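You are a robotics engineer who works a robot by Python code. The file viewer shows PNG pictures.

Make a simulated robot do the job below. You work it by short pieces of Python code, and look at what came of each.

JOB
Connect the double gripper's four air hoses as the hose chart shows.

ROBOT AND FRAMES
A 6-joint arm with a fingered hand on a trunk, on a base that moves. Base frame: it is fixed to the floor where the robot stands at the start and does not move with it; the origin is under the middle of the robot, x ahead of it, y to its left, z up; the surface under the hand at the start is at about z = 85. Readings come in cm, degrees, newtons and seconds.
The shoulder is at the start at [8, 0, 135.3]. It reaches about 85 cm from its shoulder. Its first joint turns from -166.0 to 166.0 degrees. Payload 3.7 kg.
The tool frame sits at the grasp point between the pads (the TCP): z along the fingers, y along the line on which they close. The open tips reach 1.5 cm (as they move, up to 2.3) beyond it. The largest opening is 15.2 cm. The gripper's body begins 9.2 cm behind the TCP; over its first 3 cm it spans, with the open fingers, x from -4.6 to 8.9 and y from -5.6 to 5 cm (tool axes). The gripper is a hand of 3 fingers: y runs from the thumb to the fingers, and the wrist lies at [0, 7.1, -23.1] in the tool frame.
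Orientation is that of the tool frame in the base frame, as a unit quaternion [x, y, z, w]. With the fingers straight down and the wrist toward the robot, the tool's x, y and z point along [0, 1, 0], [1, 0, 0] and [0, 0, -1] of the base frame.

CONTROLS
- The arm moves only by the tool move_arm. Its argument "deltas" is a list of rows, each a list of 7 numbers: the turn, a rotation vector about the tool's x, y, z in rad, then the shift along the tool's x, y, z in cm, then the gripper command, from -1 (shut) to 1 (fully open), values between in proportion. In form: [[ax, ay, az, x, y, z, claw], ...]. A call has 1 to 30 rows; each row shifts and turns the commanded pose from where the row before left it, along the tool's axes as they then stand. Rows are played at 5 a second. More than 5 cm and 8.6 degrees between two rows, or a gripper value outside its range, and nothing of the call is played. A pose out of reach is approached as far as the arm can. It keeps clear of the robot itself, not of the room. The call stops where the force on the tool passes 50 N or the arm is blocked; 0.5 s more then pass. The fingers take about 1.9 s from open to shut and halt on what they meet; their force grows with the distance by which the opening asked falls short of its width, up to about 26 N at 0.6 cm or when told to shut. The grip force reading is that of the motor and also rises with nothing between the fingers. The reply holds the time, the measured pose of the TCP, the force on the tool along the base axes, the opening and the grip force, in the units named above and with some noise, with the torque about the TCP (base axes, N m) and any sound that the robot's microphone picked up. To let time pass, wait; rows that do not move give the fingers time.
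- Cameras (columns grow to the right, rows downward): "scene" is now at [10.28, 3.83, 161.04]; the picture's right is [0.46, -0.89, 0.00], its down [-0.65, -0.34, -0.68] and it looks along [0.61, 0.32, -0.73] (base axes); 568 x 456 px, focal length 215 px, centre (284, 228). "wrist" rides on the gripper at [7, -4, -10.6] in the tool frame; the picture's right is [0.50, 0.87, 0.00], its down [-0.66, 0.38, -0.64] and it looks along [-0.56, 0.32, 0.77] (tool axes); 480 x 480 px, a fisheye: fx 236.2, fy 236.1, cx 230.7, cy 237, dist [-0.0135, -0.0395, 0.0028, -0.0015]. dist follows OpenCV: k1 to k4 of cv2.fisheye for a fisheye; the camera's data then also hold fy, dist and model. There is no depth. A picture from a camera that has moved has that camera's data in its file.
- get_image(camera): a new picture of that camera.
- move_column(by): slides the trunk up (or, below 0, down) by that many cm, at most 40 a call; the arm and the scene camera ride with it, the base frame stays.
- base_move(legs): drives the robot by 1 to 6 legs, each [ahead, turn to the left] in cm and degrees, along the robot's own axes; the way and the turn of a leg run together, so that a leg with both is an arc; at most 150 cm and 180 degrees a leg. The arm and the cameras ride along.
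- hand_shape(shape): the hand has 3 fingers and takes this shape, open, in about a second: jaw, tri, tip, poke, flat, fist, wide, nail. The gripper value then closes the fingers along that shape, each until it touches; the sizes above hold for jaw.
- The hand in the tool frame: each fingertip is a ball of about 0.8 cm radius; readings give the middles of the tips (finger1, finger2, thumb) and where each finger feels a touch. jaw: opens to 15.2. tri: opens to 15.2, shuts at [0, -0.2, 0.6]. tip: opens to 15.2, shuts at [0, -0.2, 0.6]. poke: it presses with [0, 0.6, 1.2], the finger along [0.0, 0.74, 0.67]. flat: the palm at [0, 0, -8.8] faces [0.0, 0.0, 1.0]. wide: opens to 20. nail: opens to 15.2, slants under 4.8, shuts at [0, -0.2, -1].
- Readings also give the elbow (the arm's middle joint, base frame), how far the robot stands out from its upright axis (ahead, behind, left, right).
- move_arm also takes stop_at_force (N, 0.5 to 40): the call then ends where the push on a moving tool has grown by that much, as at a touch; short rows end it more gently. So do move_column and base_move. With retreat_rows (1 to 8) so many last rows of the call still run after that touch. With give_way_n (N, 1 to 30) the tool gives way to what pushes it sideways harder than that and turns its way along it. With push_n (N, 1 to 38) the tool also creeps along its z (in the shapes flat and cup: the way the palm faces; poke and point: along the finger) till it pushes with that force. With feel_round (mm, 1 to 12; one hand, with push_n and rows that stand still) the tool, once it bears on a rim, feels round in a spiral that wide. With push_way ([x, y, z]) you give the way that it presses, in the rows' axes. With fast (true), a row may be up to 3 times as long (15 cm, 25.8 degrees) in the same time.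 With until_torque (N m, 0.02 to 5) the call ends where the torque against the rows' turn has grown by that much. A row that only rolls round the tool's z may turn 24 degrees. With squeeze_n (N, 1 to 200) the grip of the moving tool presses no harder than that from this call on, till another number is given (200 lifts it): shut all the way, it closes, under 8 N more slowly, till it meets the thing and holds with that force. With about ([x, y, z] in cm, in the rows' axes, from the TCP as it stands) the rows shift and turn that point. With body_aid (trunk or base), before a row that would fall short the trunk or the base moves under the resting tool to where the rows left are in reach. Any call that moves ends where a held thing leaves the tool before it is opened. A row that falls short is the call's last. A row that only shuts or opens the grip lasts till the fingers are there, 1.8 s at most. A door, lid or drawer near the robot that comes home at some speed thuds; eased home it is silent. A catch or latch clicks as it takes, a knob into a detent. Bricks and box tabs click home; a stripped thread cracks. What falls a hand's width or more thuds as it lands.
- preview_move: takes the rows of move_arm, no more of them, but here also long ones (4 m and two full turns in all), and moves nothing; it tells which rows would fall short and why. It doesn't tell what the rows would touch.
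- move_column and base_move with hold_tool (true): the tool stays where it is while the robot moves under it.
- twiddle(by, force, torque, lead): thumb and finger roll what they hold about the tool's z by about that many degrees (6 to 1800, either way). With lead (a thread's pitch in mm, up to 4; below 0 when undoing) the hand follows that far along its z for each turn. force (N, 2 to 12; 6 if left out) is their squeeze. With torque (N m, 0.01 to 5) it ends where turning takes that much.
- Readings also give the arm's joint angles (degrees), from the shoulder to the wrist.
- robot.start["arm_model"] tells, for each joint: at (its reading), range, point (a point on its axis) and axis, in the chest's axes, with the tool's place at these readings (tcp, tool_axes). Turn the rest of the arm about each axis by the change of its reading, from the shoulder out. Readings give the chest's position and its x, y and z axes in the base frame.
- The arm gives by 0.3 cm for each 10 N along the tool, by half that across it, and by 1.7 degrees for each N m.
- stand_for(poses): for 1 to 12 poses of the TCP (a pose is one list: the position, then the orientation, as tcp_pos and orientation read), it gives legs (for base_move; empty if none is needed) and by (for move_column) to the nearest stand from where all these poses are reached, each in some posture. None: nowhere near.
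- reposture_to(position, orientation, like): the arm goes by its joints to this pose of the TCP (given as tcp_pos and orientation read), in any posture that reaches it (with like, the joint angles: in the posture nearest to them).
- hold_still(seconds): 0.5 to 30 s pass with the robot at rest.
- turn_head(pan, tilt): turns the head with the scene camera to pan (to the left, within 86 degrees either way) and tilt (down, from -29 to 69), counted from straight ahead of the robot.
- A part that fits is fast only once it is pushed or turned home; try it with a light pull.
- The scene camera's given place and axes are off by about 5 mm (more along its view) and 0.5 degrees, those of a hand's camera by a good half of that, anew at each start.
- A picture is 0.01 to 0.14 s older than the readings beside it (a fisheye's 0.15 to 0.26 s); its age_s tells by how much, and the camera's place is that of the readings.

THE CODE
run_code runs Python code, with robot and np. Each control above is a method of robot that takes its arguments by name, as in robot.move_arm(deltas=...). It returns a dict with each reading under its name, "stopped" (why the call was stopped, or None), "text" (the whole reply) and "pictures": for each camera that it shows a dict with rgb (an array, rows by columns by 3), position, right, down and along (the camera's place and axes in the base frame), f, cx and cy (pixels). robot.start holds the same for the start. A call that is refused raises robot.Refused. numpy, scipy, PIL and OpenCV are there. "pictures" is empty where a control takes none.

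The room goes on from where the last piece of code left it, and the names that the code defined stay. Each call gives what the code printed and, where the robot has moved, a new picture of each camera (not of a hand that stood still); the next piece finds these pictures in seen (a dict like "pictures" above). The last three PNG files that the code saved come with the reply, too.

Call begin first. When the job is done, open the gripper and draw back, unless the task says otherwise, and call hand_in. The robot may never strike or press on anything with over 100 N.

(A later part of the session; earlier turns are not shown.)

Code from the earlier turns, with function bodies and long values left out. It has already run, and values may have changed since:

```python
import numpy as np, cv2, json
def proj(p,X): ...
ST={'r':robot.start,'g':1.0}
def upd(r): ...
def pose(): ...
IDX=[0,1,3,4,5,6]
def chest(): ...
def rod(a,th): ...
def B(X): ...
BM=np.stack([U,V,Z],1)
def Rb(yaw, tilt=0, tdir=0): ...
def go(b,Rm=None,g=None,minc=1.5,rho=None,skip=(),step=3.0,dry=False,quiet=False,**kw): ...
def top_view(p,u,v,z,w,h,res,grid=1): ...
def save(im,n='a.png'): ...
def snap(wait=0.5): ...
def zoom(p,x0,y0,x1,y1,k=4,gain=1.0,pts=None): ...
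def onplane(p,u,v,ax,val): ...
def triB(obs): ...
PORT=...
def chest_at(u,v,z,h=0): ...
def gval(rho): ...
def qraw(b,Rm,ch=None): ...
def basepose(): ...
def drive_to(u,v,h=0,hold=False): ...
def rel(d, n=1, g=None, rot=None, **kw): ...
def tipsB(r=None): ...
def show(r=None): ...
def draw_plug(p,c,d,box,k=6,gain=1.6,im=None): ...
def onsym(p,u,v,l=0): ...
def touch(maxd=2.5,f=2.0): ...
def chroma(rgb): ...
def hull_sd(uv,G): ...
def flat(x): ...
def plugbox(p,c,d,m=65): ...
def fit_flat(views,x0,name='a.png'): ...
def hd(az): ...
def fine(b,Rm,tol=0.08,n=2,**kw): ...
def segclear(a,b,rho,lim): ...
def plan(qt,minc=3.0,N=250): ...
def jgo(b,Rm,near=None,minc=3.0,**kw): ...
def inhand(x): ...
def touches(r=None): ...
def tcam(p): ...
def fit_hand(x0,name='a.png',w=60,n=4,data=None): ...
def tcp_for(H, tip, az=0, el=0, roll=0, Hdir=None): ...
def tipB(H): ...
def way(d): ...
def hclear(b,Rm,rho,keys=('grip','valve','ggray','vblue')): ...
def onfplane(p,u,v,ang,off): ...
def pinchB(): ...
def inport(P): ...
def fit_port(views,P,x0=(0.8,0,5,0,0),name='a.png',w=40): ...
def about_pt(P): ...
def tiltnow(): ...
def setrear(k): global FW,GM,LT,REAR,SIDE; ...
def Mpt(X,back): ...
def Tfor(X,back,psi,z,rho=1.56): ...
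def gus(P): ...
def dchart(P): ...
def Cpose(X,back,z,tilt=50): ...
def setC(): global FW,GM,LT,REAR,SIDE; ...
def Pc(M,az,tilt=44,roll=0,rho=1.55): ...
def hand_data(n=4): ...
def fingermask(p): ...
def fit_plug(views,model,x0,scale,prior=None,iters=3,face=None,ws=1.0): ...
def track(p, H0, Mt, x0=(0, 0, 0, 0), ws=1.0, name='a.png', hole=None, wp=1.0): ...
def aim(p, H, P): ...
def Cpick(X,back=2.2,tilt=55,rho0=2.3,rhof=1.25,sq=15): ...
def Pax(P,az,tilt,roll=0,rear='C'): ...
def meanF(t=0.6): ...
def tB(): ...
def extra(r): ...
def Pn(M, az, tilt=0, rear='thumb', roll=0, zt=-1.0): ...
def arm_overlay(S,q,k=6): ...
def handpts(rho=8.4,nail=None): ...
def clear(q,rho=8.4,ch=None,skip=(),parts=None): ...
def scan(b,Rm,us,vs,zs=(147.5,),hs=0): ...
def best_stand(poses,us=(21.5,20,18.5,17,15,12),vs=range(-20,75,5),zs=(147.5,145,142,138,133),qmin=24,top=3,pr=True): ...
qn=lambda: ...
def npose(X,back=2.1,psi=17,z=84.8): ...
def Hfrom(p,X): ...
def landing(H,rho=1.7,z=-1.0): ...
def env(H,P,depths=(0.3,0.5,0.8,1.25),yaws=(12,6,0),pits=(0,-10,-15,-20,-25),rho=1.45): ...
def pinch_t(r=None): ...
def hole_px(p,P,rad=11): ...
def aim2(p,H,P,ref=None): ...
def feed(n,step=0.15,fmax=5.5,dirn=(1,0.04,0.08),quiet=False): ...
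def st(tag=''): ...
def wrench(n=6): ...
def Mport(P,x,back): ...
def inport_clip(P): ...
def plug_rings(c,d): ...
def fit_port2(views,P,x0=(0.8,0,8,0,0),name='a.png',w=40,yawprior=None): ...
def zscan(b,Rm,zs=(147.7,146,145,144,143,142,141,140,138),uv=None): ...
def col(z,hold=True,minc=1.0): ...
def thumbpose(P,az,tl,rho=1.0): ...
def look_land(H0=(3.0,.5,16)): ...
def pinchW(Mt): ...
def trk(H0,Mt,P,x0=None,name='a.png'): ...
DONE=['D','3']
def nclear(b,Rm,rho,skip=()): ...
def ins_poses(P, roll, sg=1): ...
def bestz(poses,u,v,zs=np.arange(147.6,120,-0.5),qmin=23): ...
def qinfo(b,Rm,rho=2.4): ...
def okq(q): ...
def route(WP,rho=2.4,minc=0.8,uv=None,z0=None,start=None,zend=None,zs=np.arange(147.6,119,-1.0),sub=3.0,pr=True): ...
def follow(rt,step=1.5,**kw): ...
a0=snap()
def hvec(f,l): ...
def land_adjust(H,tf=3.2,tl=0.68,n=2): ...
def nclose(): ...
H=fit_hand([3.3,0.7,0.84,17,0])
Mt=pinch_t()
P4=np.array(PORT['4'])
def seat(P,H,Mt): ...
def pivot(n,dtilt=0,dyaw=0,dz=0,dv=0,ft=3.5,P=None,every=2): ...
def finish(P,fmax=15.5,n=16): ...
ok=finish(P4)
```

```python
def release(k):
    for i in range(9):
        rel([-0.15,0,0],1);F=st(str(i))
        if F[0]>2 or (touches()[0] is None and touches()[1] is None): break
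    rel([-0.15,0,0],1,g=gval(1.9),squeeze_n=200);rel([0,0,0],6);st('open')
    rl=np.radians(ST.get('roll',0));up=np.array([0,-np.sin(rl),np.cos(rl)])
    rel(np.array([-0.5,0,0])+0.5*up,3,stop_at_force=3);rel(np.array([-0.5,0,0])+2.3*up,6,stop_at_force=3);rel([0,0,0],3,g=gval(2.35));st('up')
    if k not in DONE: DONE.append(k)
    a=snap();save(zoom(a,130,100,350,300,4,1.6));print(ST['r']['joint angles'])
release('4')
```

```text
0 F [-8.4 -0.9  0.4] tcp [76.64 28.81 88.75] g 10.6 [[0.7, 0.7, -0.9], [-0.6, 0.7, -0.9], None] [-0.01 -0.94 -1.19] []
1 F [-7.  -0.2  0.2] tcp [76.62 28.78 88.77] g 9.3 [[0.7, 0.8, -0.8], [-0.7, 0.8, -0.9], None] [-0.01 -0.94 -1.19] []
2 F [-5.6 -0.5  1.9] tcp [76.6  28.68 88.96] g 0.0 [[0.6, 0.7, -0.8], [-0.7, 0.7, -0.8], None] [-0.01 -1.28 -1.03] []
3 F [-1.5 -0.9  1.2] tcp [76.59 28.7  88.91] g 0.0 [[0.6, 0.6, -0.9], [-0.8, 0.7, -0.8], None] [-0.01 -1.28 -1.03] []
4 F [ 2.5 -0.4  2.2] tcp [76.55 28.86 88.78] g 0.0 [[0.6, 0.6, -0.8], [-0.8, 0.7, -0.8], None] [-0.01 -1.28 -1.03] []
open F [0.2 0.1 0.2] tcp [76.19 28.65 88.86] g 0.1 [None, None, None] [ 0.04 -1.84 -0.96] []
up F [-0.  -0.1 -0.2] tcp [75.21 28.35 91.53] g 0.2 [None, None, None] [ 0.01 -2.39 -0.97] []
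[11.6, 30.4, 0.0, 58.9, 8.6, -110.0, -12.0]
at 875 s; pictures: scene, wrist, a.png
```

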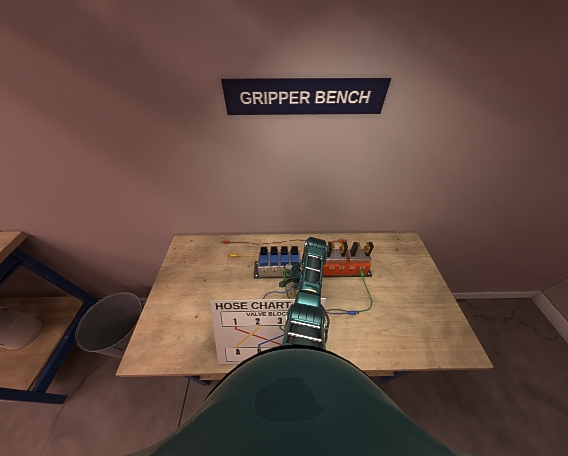

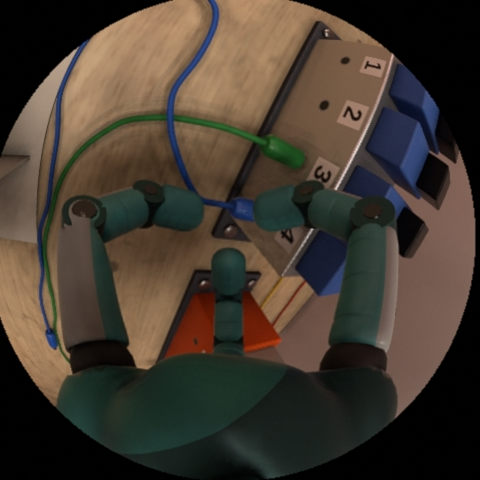

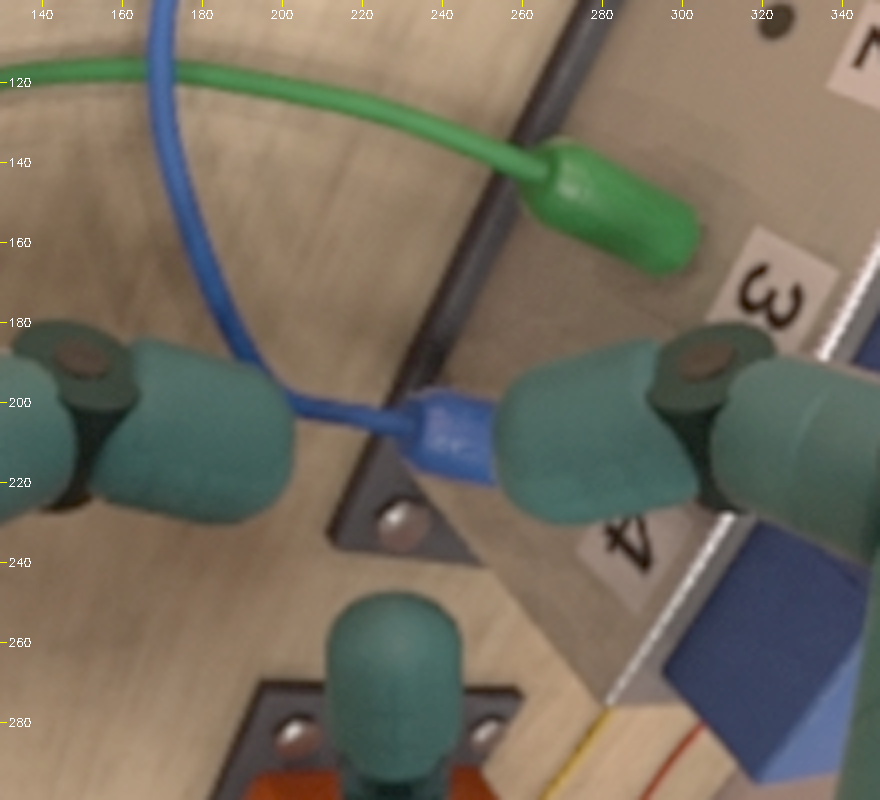

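```python
upd(robot.turn_head(pan=45,tilt=45));s1=robot.get_image(camera='scene')['pictures']['scene']
upd(robot.turn_head(pan=0,tilt=48))
print(B(np.array(s1['position'])))
im=zoom(s1,0,0,568,456,2,1.5)
for u in range(0,111,10):
    for v in range(90,191,10):
        x,y=proj(s1,BM@np.array([u,v,0.]))[0];cv2.circle(im,(int(2*x+1),int(2*y+1)),2,(0,255,255),-1)
        if u%20==0 and v%20==0: cv2.putText(im,'%d,%d'%(u,v),(int(2*x+4),int(2*y)),0,.33,(255,255,0),1)
save(im)
for k,roll in (('C',-12),('B',-12),('A',-12),('2',-12),('1',-12)):
    IP=ins_poses(PORT[k],roll,1)
    print(k,[(v,bestz(IP,21.5,v,qmin=27)) for v in (10,20,30,35,40,45,50)])
```

```text
[ 29.    39.04 172.55]
C [(10, (147.6, 4.6, [41, 60, 56])), (20, (147.6, 4.6, [28, 55, 50])), (30, (142.6, 1.1, [27, 55, 51])), (35, (138.1, -1.1, [28, 56, 52])), (40, (131.6, -3.5, [28, 57, 52])), (45, None), (50, None)]
B [(10, (147.6, 4.6, [41, 60, 56])), (20, (147.6, 2.5, [36, 58, 54])), (30, (145.1, 0.4, [29, 56, 51])), (35, (142.1, -0.7, [27, 56, 51])), (40, (137.6, -2.2, [27, 56, 51])), (45, (130.6, -4.1, [28, 57, 52])), (50, None)]
A [(10, (147.6, 2.7, [38, 57, 54])), (20, (147.6, 0.9, [40, 60, 56])), (30, (147.1, 0.9, [29, 55, 51])), (35, (144.6, 0.0, [30, 56, 52])), (40, (141.6, -0.9, [28, 56, 51])), (45, (136.6, -2.6, [29, 57, 52])), (50, (129.6, -4.1, [28, 57, 52]))]
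2 [(10, None), (20, (143.1, 0.9, [28, 51, 47])), (30, (147.6, 1.6, [31, 53, 50])), (35, (147.6, 1.0, [39, 58, 54])), (40, (147.6, 0.7, [41, 60, 57])), (45, (147.6, 0.7, [41, 60, 57])), (50, (147.6, 0.8, [36, 58, 54]))]
1 [(10, None), (20, (139.6, -0.1, [28, 50, 46])), (30, (146.1, 1.4, [30, 52, 48])), (35, (147.6, 1.5, [33, 54, 50])), (40, (147.6, 1.0, [39, 58, 55])), (45, (147.6, 0.7, [41, 60, 57])), (50, (147.6, 0.7, [40, 60, 56]))]
at 878 s; pictures: scene, wrist, a.png
```

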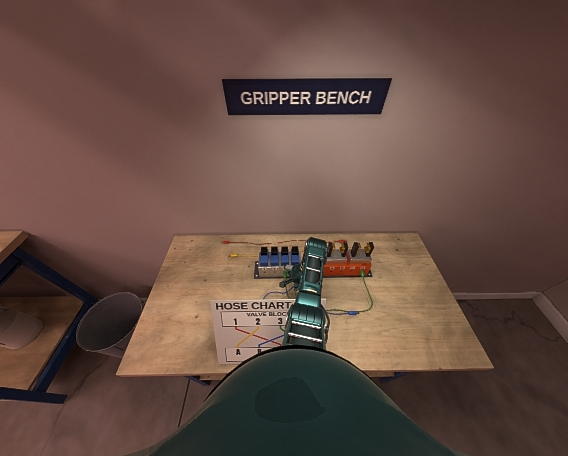

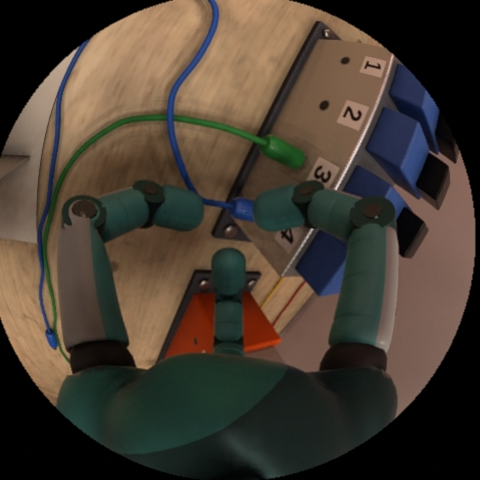

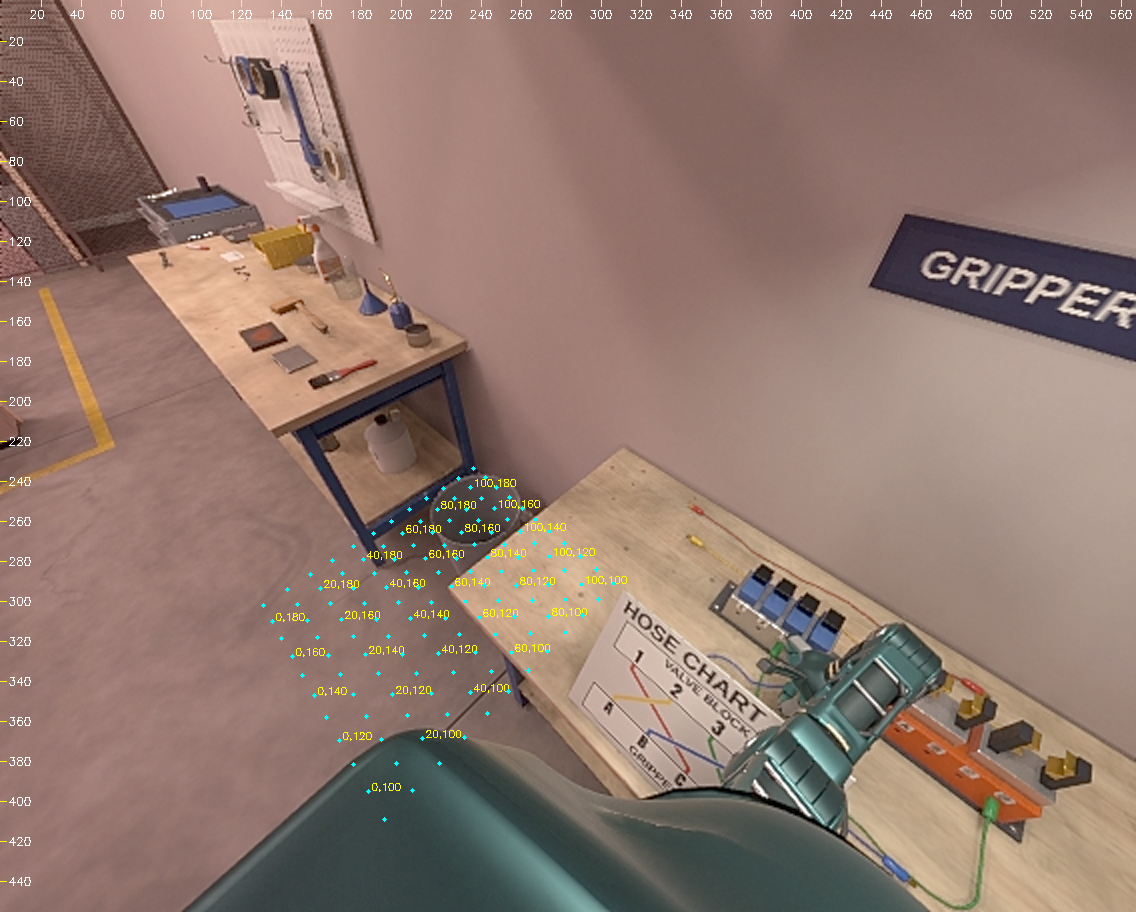

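```python
ST['roll']=0
WP=[([76,28.3,95],Rb(0,28,0)),([77,28.3,101],Rb(0,38,0)),([78.5,28.3,108],Rb(0,50,0))]
rt=route(WP,rho=2.35,zend=147.6,zs=np.arange(147.6,140,-0.5));follow(rt,step=2)
a0=snap()
s0=robot.get_image(camera='scene')['pictures']['scene']
save(top_view(a0,72,25,85.4,75,45,16,5),'b.png')
```

```text
no route
[([75.0, 28.0, 92.0], np.float64(3.2), [145.1, 147.6]), ([76.0, 28.0, 93.0], np.float64(3.8), [146.1, 147.6]), ([76.0, 28.0, 95.0], np.float64(4.4), [146.44, 147.6]), ([76.0, 28.0, 97.0], np.float64(4.7), [147.1, 147.6]), ([77.0, 28.0, 99.0], np.float64(4.4), [147.6, 147.6]), ([77.0, 28.0, 101.0], np.float64(-99.0), None), ([78.0, 28.0, 103.0], np.float64(-99.0), None), ([78.0, 28.0, 106.0], np.float64(-99.0), None), ([78.0, 28.0, 108.0], np.float64(-99.0), None)]
Traceback (most recent call last):
  File "code151", line 4, in <module>
    rt=route(WP,rho=2.35,zend=147.6,zs=np.arange(147.6,140,-0.5));follow(rt,step=2)
                                                                  ~~~~~~^^^^^^^^^^^
  File "code137", line 34, in follow
    W,zs,path=rt;k=0
    ^^^^^^^^^
TypeError: cannot unpack non-iterable NoneType object
at 878 s; pictures: none, as the robot has not moved
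```

```python
UPW=lambda v:[([76.3,v,95],Rb(0,31,0)),([78,v,101],Rb(0,45,0)),([80,v,108],Rb(0,58,0))]
for w in UPW(28.3): qinfo(*w,2.35)
rt=route(UPW(28.3),rho=2.35,zend=147.6,zs=np.arange(147.6,140,-0.5))
if rt:
    follow(rt,step=2);a0=snap()
    save(top_view(a0,72,25,85.4,75,45,16,5),'b.png')
```

```text
[76.3 28.3 95. ] ([6, 23, 79, -1, -111, -7], [(1.5, 'vblue', 'tip'), (2.6, 'valve', 'tip')])
[ 78.   28.3 101. ] ([6, 18, 96, 1, -109, -7], [(4.0, 'chart', 'palm'), (4.5, 'vblack', 'tip')])
[ 80.   28.3 108. ] ([7, 16, 108, 2, -106, -7], [(6.0, 'chart', 'palm'), (7.3, 'vblack', 'tip')])
route ok; trunk [(8, 147.6)] min arm room 2.5 hand room (1.44, 'valve') (1.99, '4')
column 147.58 clear 6.2 None [ 80.04  28.07 108.17] [6.9, 15.7, 0.0, 106.2, 2.7, -104.4, -6.7]
at [ 80.04  28.07 108.17] [6.9, 15.7, 0.0, 106.2, 2.7, -104.4, -6.7] chest 147.58 [None, None, None]
at 883 s; pictures: scene, wrist, b.png
```

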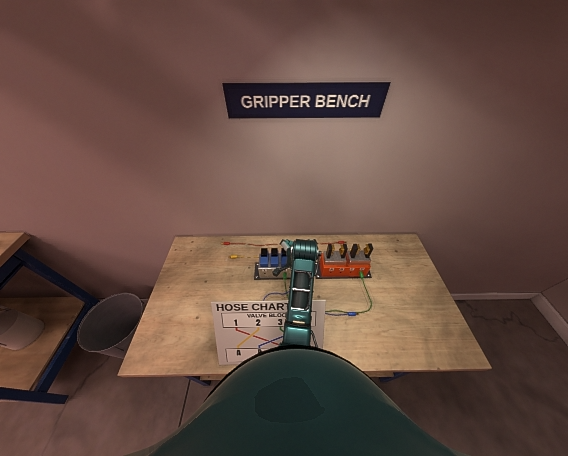

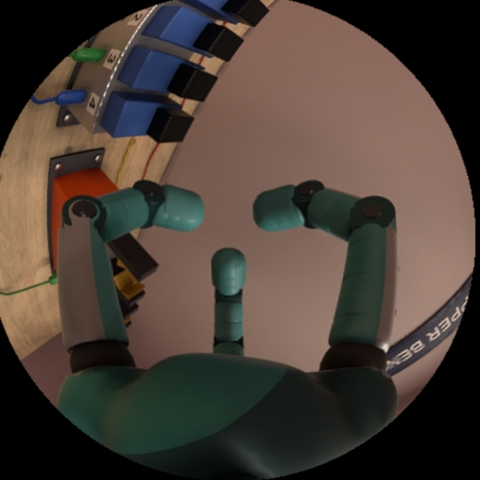

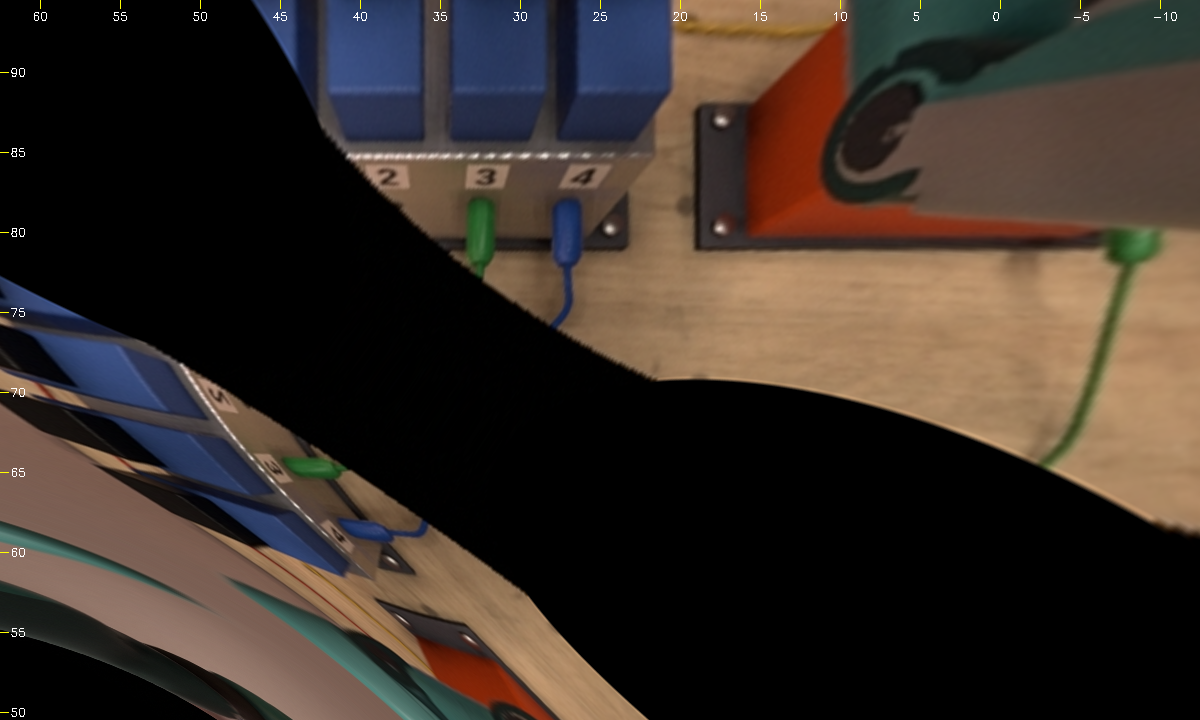

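```python
go([81,28.3,119],Rb(0,72,0),rho=2.35)
r=upd(robot.hand_shape(shape='poke'));print(r['fingertips'],r['opening']);ST['g']=1.0
r=upd(robot.hold_still(seconds=0.5));print(r['fingertips'],r['opening'],r['joint angles'])
drive_to(21.3,72,0)
```

```text
clear ('chart', (6.4, 'cam', 0)) q [   7.   17.    0.  120.    5. -106.   -6.]
at [ 81.04  28.35 118.97] F [-0.03  0.45  1.2 ] open 3.02
[[1.6, 0.88, -3.25], [-1.63, 0.99, -3.22], [-0.06, 0.56, 0.51]] 0.0
[[1.7, 1.02, -3.45], [-1.67, 0.98, -3.39], [0.0, -0.04, 0.64]] 0.0 [7.0, 17.1, 0.0, 120.5, 4.3, -106.0, -5.6]
drive clearance 8.1
None [21.8 72.  -0.4] [ 83.    67.78 118.9 ] [7.0, 16.9, 0.0, 120.4, 4.2, -105.5, -5.4]
at 897 s; pictures: scene, wrist
```

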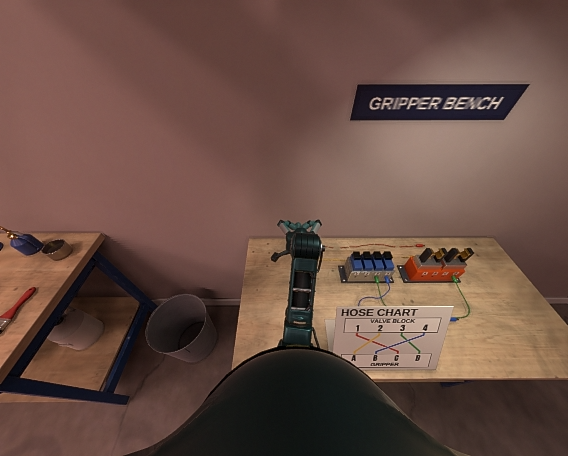

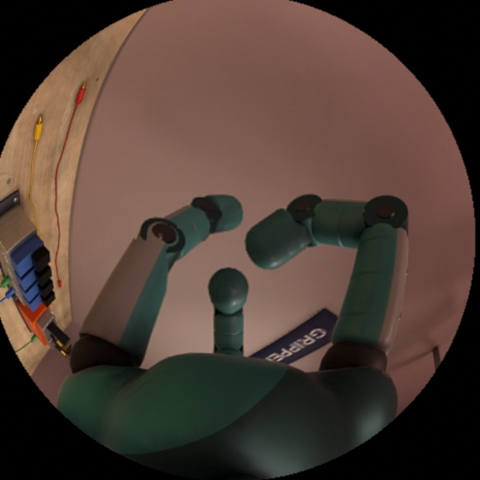

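```python
_handpts=handpts
def handpts(rho=8.4,nail=None):
    if not ST.get('poke',ST['r']['shape']=='poke'): return _handpts(rho,nail)
    pts=[];rad=[];nm=[]
    for an in (30,150,270):
        e=np.array([np.cos(np.radians(an)),np.sin(np.radians(an)),0])
        K=[e*0+[0,0,.6],e*1.7+[0,0,-.9],e*4.6+[0,0,-3.8],e*4.0+[0,0,-9.5]] if an==270 else [e*1.95+[0,0,-3.4],e*4.0+[0,0,-2.3],e*7.0+[0,0,-4.7],e*4.0+[0,0,-9.5]]
        RR=[.8,.95,1.05,1.1]
        for i in range(3):
            for t_ in np.linspace(0,1,4)[(1 if i else 0):]: pts.append(K[i]+(K[i+1]-K[i])*t_);rad.append(RR[i]+(RR[i+1]-RR[i])*t_);nm.append('tip' if (i==0 and an==270) else 'fing')
    pts+=[[0,0,-13],[7,-4,-11.5],[0,3,-18],[0,7.1,-23.1]];rad+=[5.2,2.6,4.0,3.4];nm+=['palm','cam','flange','wrist']
    return np.array(pts,float),np.array(rad),nm
a0=snap();save(np.hstack([zoom(a0,0,60,160,340,4,1.5),top_view(a0,95,50,85.6,30,28,40,2)]))
print(onplane(a0,39,120,2,85.7),onplane(a0,38,138,2,85.7),onplane(a0,83,87,2,85.7),onplane(a0,78,103,2,85.7))
def ppose(P,yaw,tl,td):
    Rm=Rb(yaw,tl,td);return np.array(P,float)-BM.T@Rm@np.array([0,0,.6]),Rm
NOTIP=('fing','palm','cam','flange','wrist','fore','upper')
def psearch(PP,yaws,tls=(15,22,30,38,45),tds=(-30,-15,0),zs=(112,116,120,125,130,135),top=6):
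    u,v,h=basepose();out=[]
    for yaw in yaws:
      for tl in tls:
        for td in tds:
          for z in zs:
            ch=chest_at(u,v,z,h);cl=(99,);qs=[]
            for P,dy in PP:
                q=qraw(*ppose(P,yaw+dy,tl,td),ch)
                if not okq(q) or q[5]>-12: cl=None;break
                cl=min(cl,clear(q,2,ch,parts=NOTIP)[0]);qs.append(np.round(q[IDX]).astype(int).tolist())
            if cl: out.append((cl,(yaw,tl,td,z),qs))
    out.sort(key=lambda o:-o[0][0])
    for o in out[:top]: print(o)
psearch([([92,51.5,86.2],0),([91,64,86.2],0)],range(40,180,15))
```

```text
[91.02 59.58 85.7 ] [91.63 56.07 85.7 ] [99.58 64.26 85.7 ] [99.75 61.04 85.7 ]
((2.4, 'table', 'fing'), (70, 15, 0, 112), [[13, 75, 30, -36, -95, -85], [1, 65, 51, -40, -111, -83]])
((2.4, 'table', 'fing'), (70, 15, 0, 116), [[13, 73, 26, -36, -90, -81], [1, 62, 50, -39, -107, -80]])
((2.2, 'table', 'fing'), (70, 15, -15, 112), [[11, 74, 31, -41, -95, -84], [-1, 66, 50, -44, -111, -82]])
((2.2, 'table', 'fing'), (70, 15, -15, 116), [[11, 72, 27, -40, -90, -80], [-1, 63, 48, -43, -107, -79]])
((2.1, 'table', 'fing'), (70, 15, -30, 112), [[10, 76, 25, -44, -94, -81], [-2, 67, 45, -48, -110, -81]])
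((2.1, 'table', 'fing'), (85, 15, -15, 112), [[11, 67, 47, -41, -92, -101], [-1, 61, 59, -46, -105, -97]])
at 897 s; pictures: scene, wrist, a.png
```

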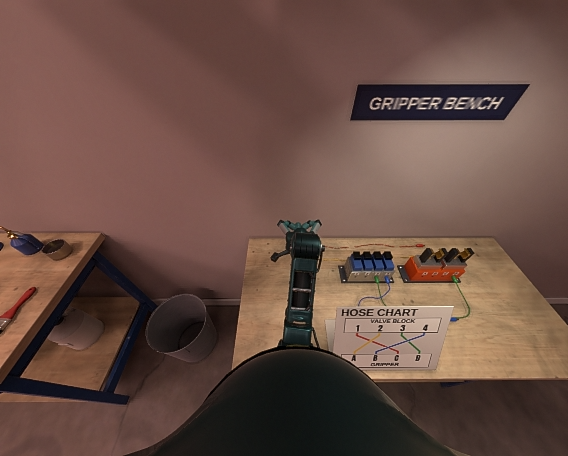

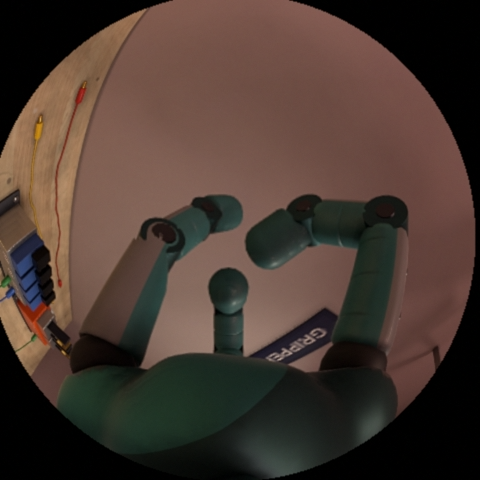

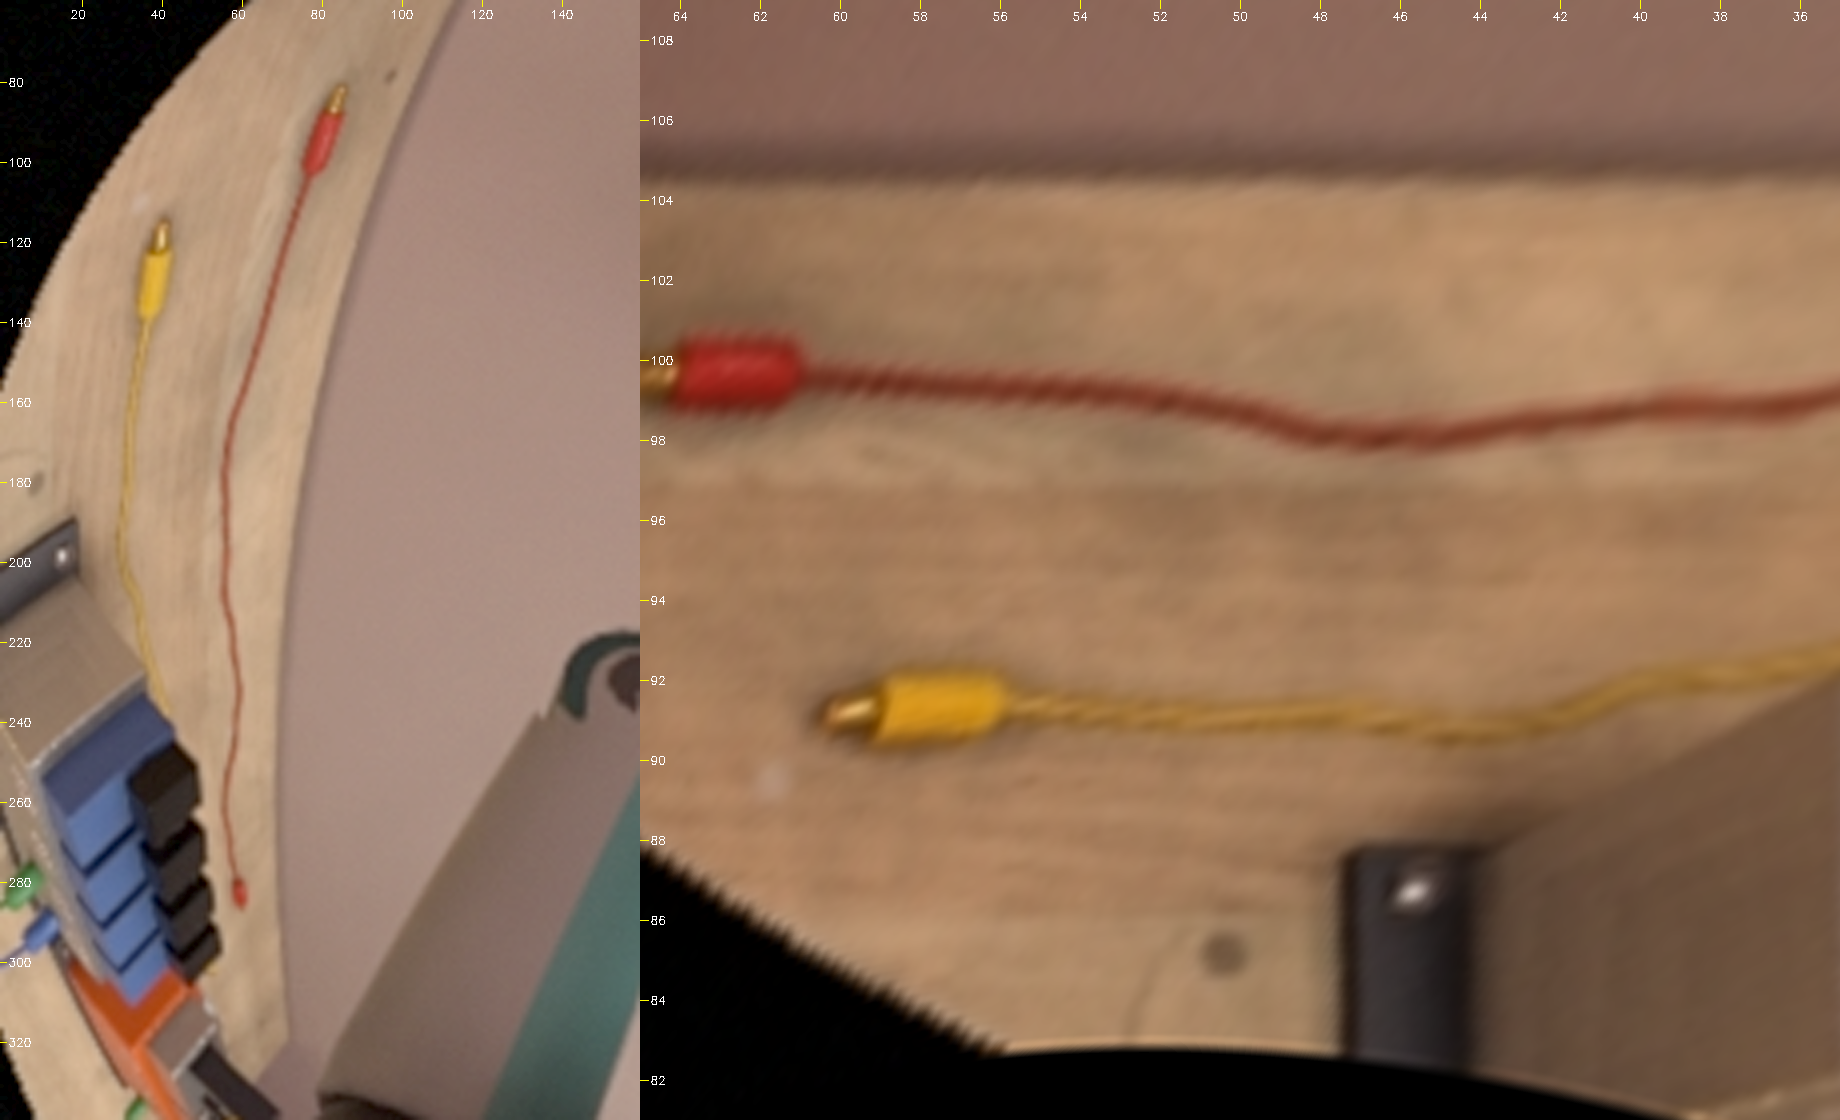

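```python
h0=basepose()[2];ST['poke']=False;ST['nail']=True
X=np.array([91.2,58.9,95.])
def nposeR(X,back,psi,z,lean):
    # upright nail pose, leaned about the plug's axis so that the wrist comes toward the plug's left
    T,Rm=npose(X,back,psi,z);Rl=rod(hd(X[2]),np.radians(-lean));M=Mpt(X,back);M[2]=z+1.0
    return M+Rl@(T-M)+[0,0,1.9*np.sin(np.radians(abs(lean)))],BM@Rl@BM.T@Rm
for lean in (0,2,4):
    T,Rm=nposeR(X,2.6,-16,84.8,lean);print(lean,T);zscan(T,Rm,zs=(108,112,116,120))
del ST['nail'];del ST['poke']
psearch([([99.6,58.8,86.2],0),([94,70,86.2],45),([84,79,86.2],45)],range(70,135,10),tls=(22,28,34,40),tds=(-20,0))
psearch([([91.4,53.9,86.2],0),([88,63,86.2],35),([80,72,86.2],35)],range(60,135,10),tls=(10,15,22),tds=(-20,0),top=4)
```

```text
0 [91.81 55.59 84.8 ]
[(108, 27, -83, 5.7), (112, 25, -79, 5.6)]
2 [91.84 55.59 84.88]
[(108, 36, -86, 5.7), (112, 34, -82, 5.7), (116, 30, -77, 5.3)]
4 [91.87 55.6  84.96]
[(108, 42, -87, 5.7), (112, 41, -83, 5.7), (116, 38, -78, 5.4), (120, 30, -72, 5.1)]
((1.2, 'table', 'fing'), (130, 28, -20, 125), [[4, 53, 37, -52, -43, -105], [-3, 33, 76, -16, -44, -171], [-17, 19, 100, -29, -58, -161]])
((1.1, 'table', 'fing'), (120, 28, -20, 125), [[3, 57, 30, -57, -48, -92], [-4, 34, 75, -27, -46, -155], [-19, 20, 99, -37, -61, -148]])
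((1.0, 'table', 'fing'), (110, 28, 0, 125), [[6, 58, 31, -44, -51, -90], [-2, 33, 77, -23, -47, -144], [-15, 19, 101, -33, -62, -136]])
((0.9, 'table', 'fing'), (120, 28, 0, 125), [[7, 54, 38, -40, -47, -102], [0, 33, 78, -14, -44, -159], [-14, 18, 103, -26, -58, -148]])
((0.8, 'table', 'upper'), (120, 22, -20, 120), [[4, 64, 30, -47, -55, -105], [-4, 41, 77, -20, -59, -162], [-17, 28, 102, -30, -75, -157]])
((0.7, 'table', 'fing'), (130, 34, -20, 125), [[3, 48, 45, -57, -42, -100], [-4, 30, 79, -22, -37, -167], [-19, 16, 101, -35, -52, -156]])
((2.4, 'table', 'fing'), (90, 10, -20, 120), [[9, 64, 36, -41, -84, -97], [2, 44, 77, -34, -85, -133], [-10, 33, 100, -41, -100, -133]])
((2.4, 'table', 'fing'), (90, 10, 0, 120), [[10, 64, 37, -38, -84, -99], [3, 44, 78, -30, -85, -133], [-8, 32, 102, -37, -100, -132]])
((2.4, 'table', 'fing'), (100, 10, -20, 125), [[9, 59, 36, -41, -73, -102], [3, 39, 75, -29, -74, -139], [-9, 27, 98, -35, -89, -136]])
((2.3, 'vblue', 'cam'), (100, 10, 0, 125), [[11, 59, 37, -37, -73, -104], [4, 39, 76, -25, -74, -139], [-7, 26, 100, -31, -89, -136]])
at 897 s; pictures: none, as the robot has not moved
```

```python
def to_nail():
    upd(robot.hand_shape(shape='nail'));ST['g']=1.0;rel([0,0,0],3,g=gval(2.35),squeeze_n=200);rel([0,0,0],3)
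to_nail()
T,Rm=nposeR(X,2.6,-16,84.8,2)
WP=[([85,67,108],Rb(40,50,0)),([88,63,99],Rb(85,22,0)),([90.5,58,92],Rb(108,6,0)),(T+[0,0,4.5],Rm)]
rt=route(WP,rho=2.35,zend=117,zs=np.arange(147.6,110,-2.0),minc=2.5)
follow(rt,step=2.5);a0=snap();X=fit_flat([a0],X)
```

```text
route ok; trunk [(8, 125.6), (9, 117.6), (10, 117.0)] min arm room 3.3 hand room (3.3, 'vblack') (9, None)
column 125.66 clear 9.1 None [ 87.28  63.76 100.9 ] [2.2, 48.5, 0.0, 88.5, -39.8, -113.3, -93.3]
column 117.58 clear 9.2 None [88.06 62.93 98.94] [2.0, 58.3, 0.0, 82.4, -43.3, -113.6, -107.3]
column 117.12 clear 8.4 None [88.85 61.3  96.78] [3.8, 59.4, 0.0, 75.7, -40.3, -107.9, -112.9]
at [91.82 55.39 89.31] [9.5, 70.0, 0.0, 35.4, -32.9, -81.9, -122.3] chest 117.13 [None, None, None]
shoulder u,v, az [91.07 59.03 93.89]
at 915 s; pictures: scene, wrist, a.png
```

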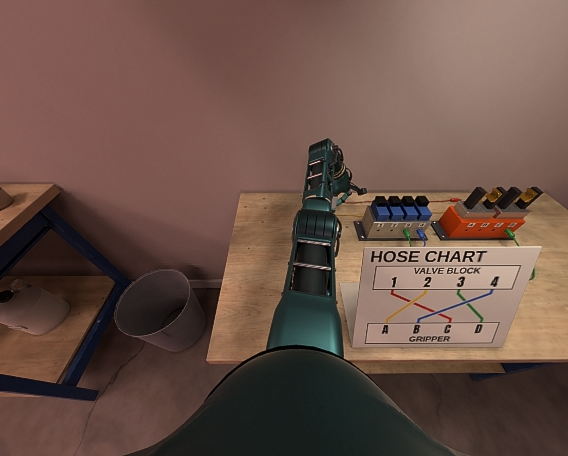

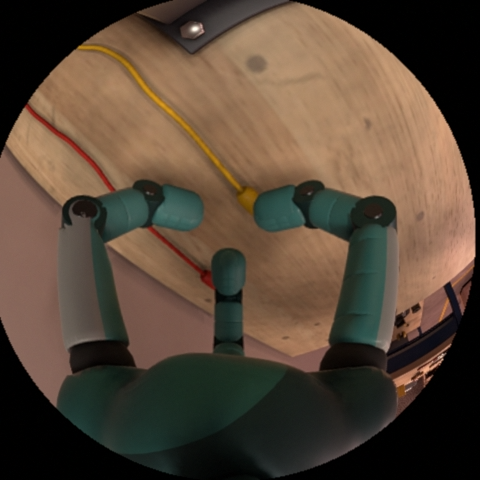

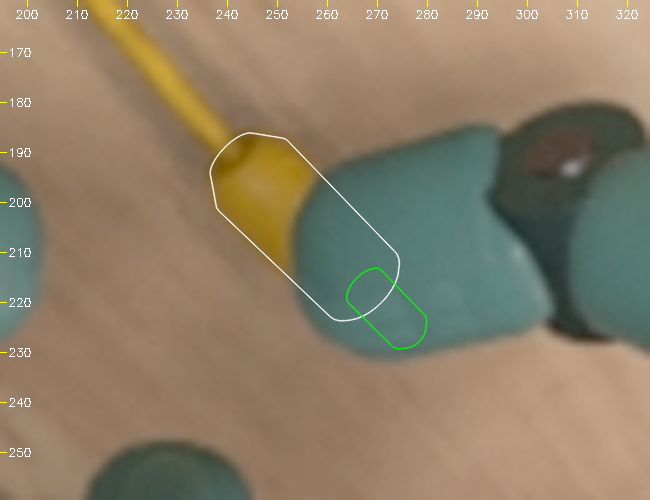

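```python
col(114.0)
T,Rm=nposeR(X,2.6,-16,84.8,2)
go(T+[0,0,1.7],Rm,minc=0.5,rho=2.35,step=1.0);a1=snap();X=fit_flat([a0,a1],X,name='b.png')
T,Rm=nposeR(X,2.6,-16,84.8,1.5);fine(T+[0,0,0.6],Rm);st()
r=rel([0,0,-0.9],9,stop_at_force=2);st();print(chest()[0][2],r['joint angles'],clear(qn(),2.4)[:3])
H=look_land((3.2,-.7,-16))
```

```text
column 114.04 clear 3.0 None [91.81 55.44 89.34] [9.4, 72.0, 0.0, 37.6, -32.8, -85.4, -124.5]
clear ('table', (1.7, 'tip', 11)) q [   9.   70.    0.   36.  -34.  -83. -121.]
at [91.48 55.69 86.42] F [0.01 0.54 0.8 ] open 3.09
shoulder u,v, az [91.06 58.97 93.16]
 F [-0.1  0.5  0.2] tcp [91.85 55.6  85.41] g 0.1 [None, None, None] [-0.01 -2.39 -0.99] []
 F [-0.4  0.1  1.1] tcp [91.75 55.69 84.92] g 0.1 [[2.0, 1.2, -0.2], None, None] [-0.01 -2.39 -0.99] []
114.04 [9.0, 72.0, 0.0, 27.7, -35.0, -79.3, -117.4] [(-0.0, 'table', 'tip'), (3.1, 'valve', 'cam'), (3.1, 'vblue', 'cam')]
[  3.5   -0.51   0.84 -15.99   0.  ] [[3.09, 1.19], [2.28, 1.66], [5.14, 0.96]]
at 923 s; pictures: scene, wrist, b.png, a.png
```

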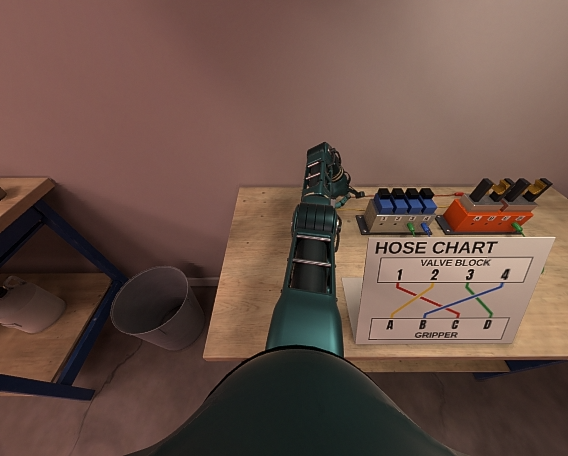

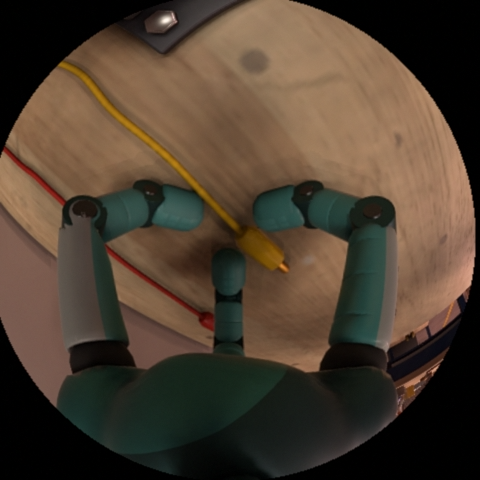

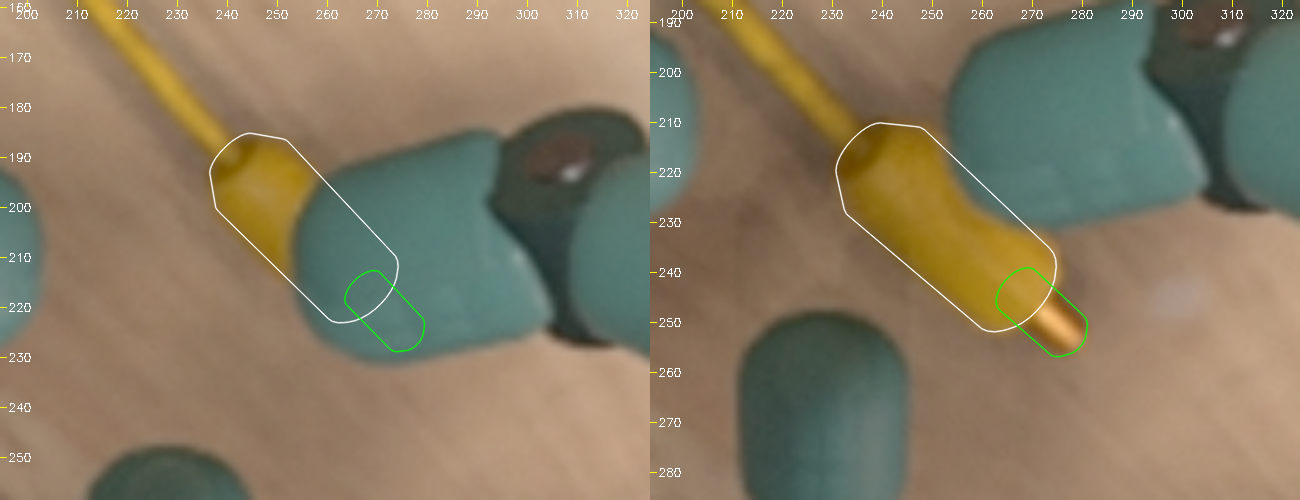

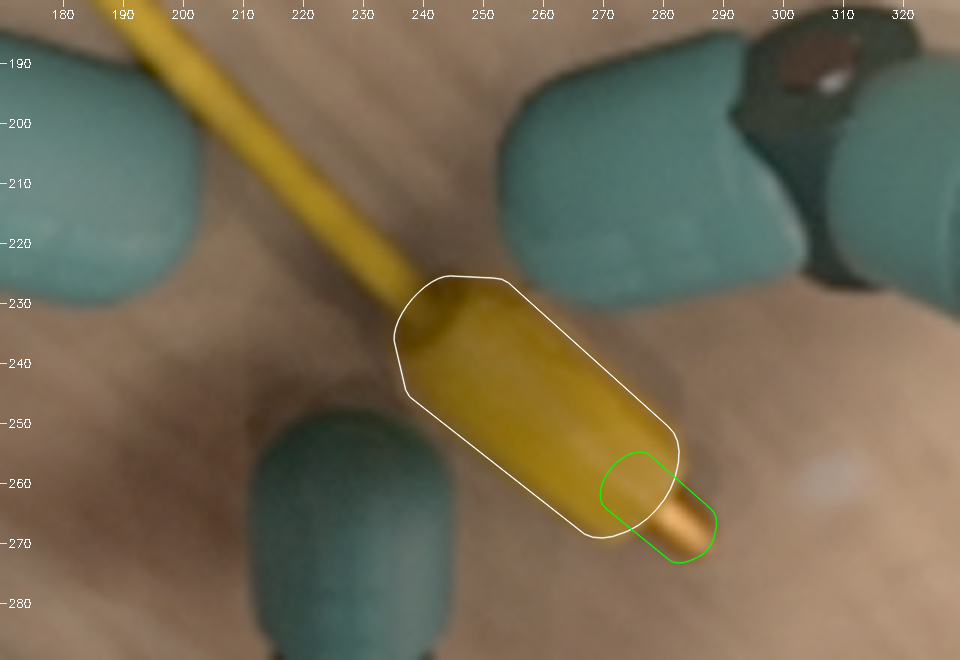

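```python
H=land_adjust(H,3.2,-0.66)
if abs(H[0]-3.2)<0.13:
    nclose();rel([0,0,1.5],3);st()
    H=fit_hand([3.25,-0.6,0.84,-14,0]);Mt=pinch_t();print(np.array(landing(H,1.6)).tolist())
```

```text
F [0.1 0.5 1.4] tcp [91.59 55.88 84.84] g 0.1 [[2.1, 1.2, -0.2], None, None] [-0.01 -2.39 -0.99] []
[  3.18  -0.66   0.84 -15.78   0.  ] [[2.82, 1.42], [2.02, 1.43], [4.87, 0.71]]
 F [ 0.5 -0.3  2.8] tcp [91.58 55.86 84.87] g 0.0 [[1.1, 0.8, -0.5], [-0.8, 1.0, -0.9], None] [ 0.01 -1.51 -0.9 ] []
 F [-0.1  0.   3.4] tcp [91.57 55.87 84.87] g 0.1 [[1.0, 0.8, -0.4], [-0.7, 1.0, -0.9], None] [ 0.   -1.5  -0.93] []
[[1.27, 0.8, -1.01], [-1.41, 0.84, -0.91], [0.0, -1.5, -0.93]]
 F [-0.2 -0.1 -0.7] tcp [91.62 55.94 86.24] g 0.1 [[0.8, 0.9, -1.0], [-0.7, 1.0, -1.0], None] [ 0.   -1.5  -0.93] []
shoulder f,l,u, yaw, pitch [  3.26  -0.78   0.72 -19.11  -1.8 ] | contacts behind shoulder [2.71 2.18] off axis [ 0.01 -0.01  0.23] tip [ 4.44 -1.19  0.68] thumb None
[[3.04, 1.25], [2.13, 1.4], [4.85, 0.87]]
at 934 s; pictures: scene, wrist, a.png
```

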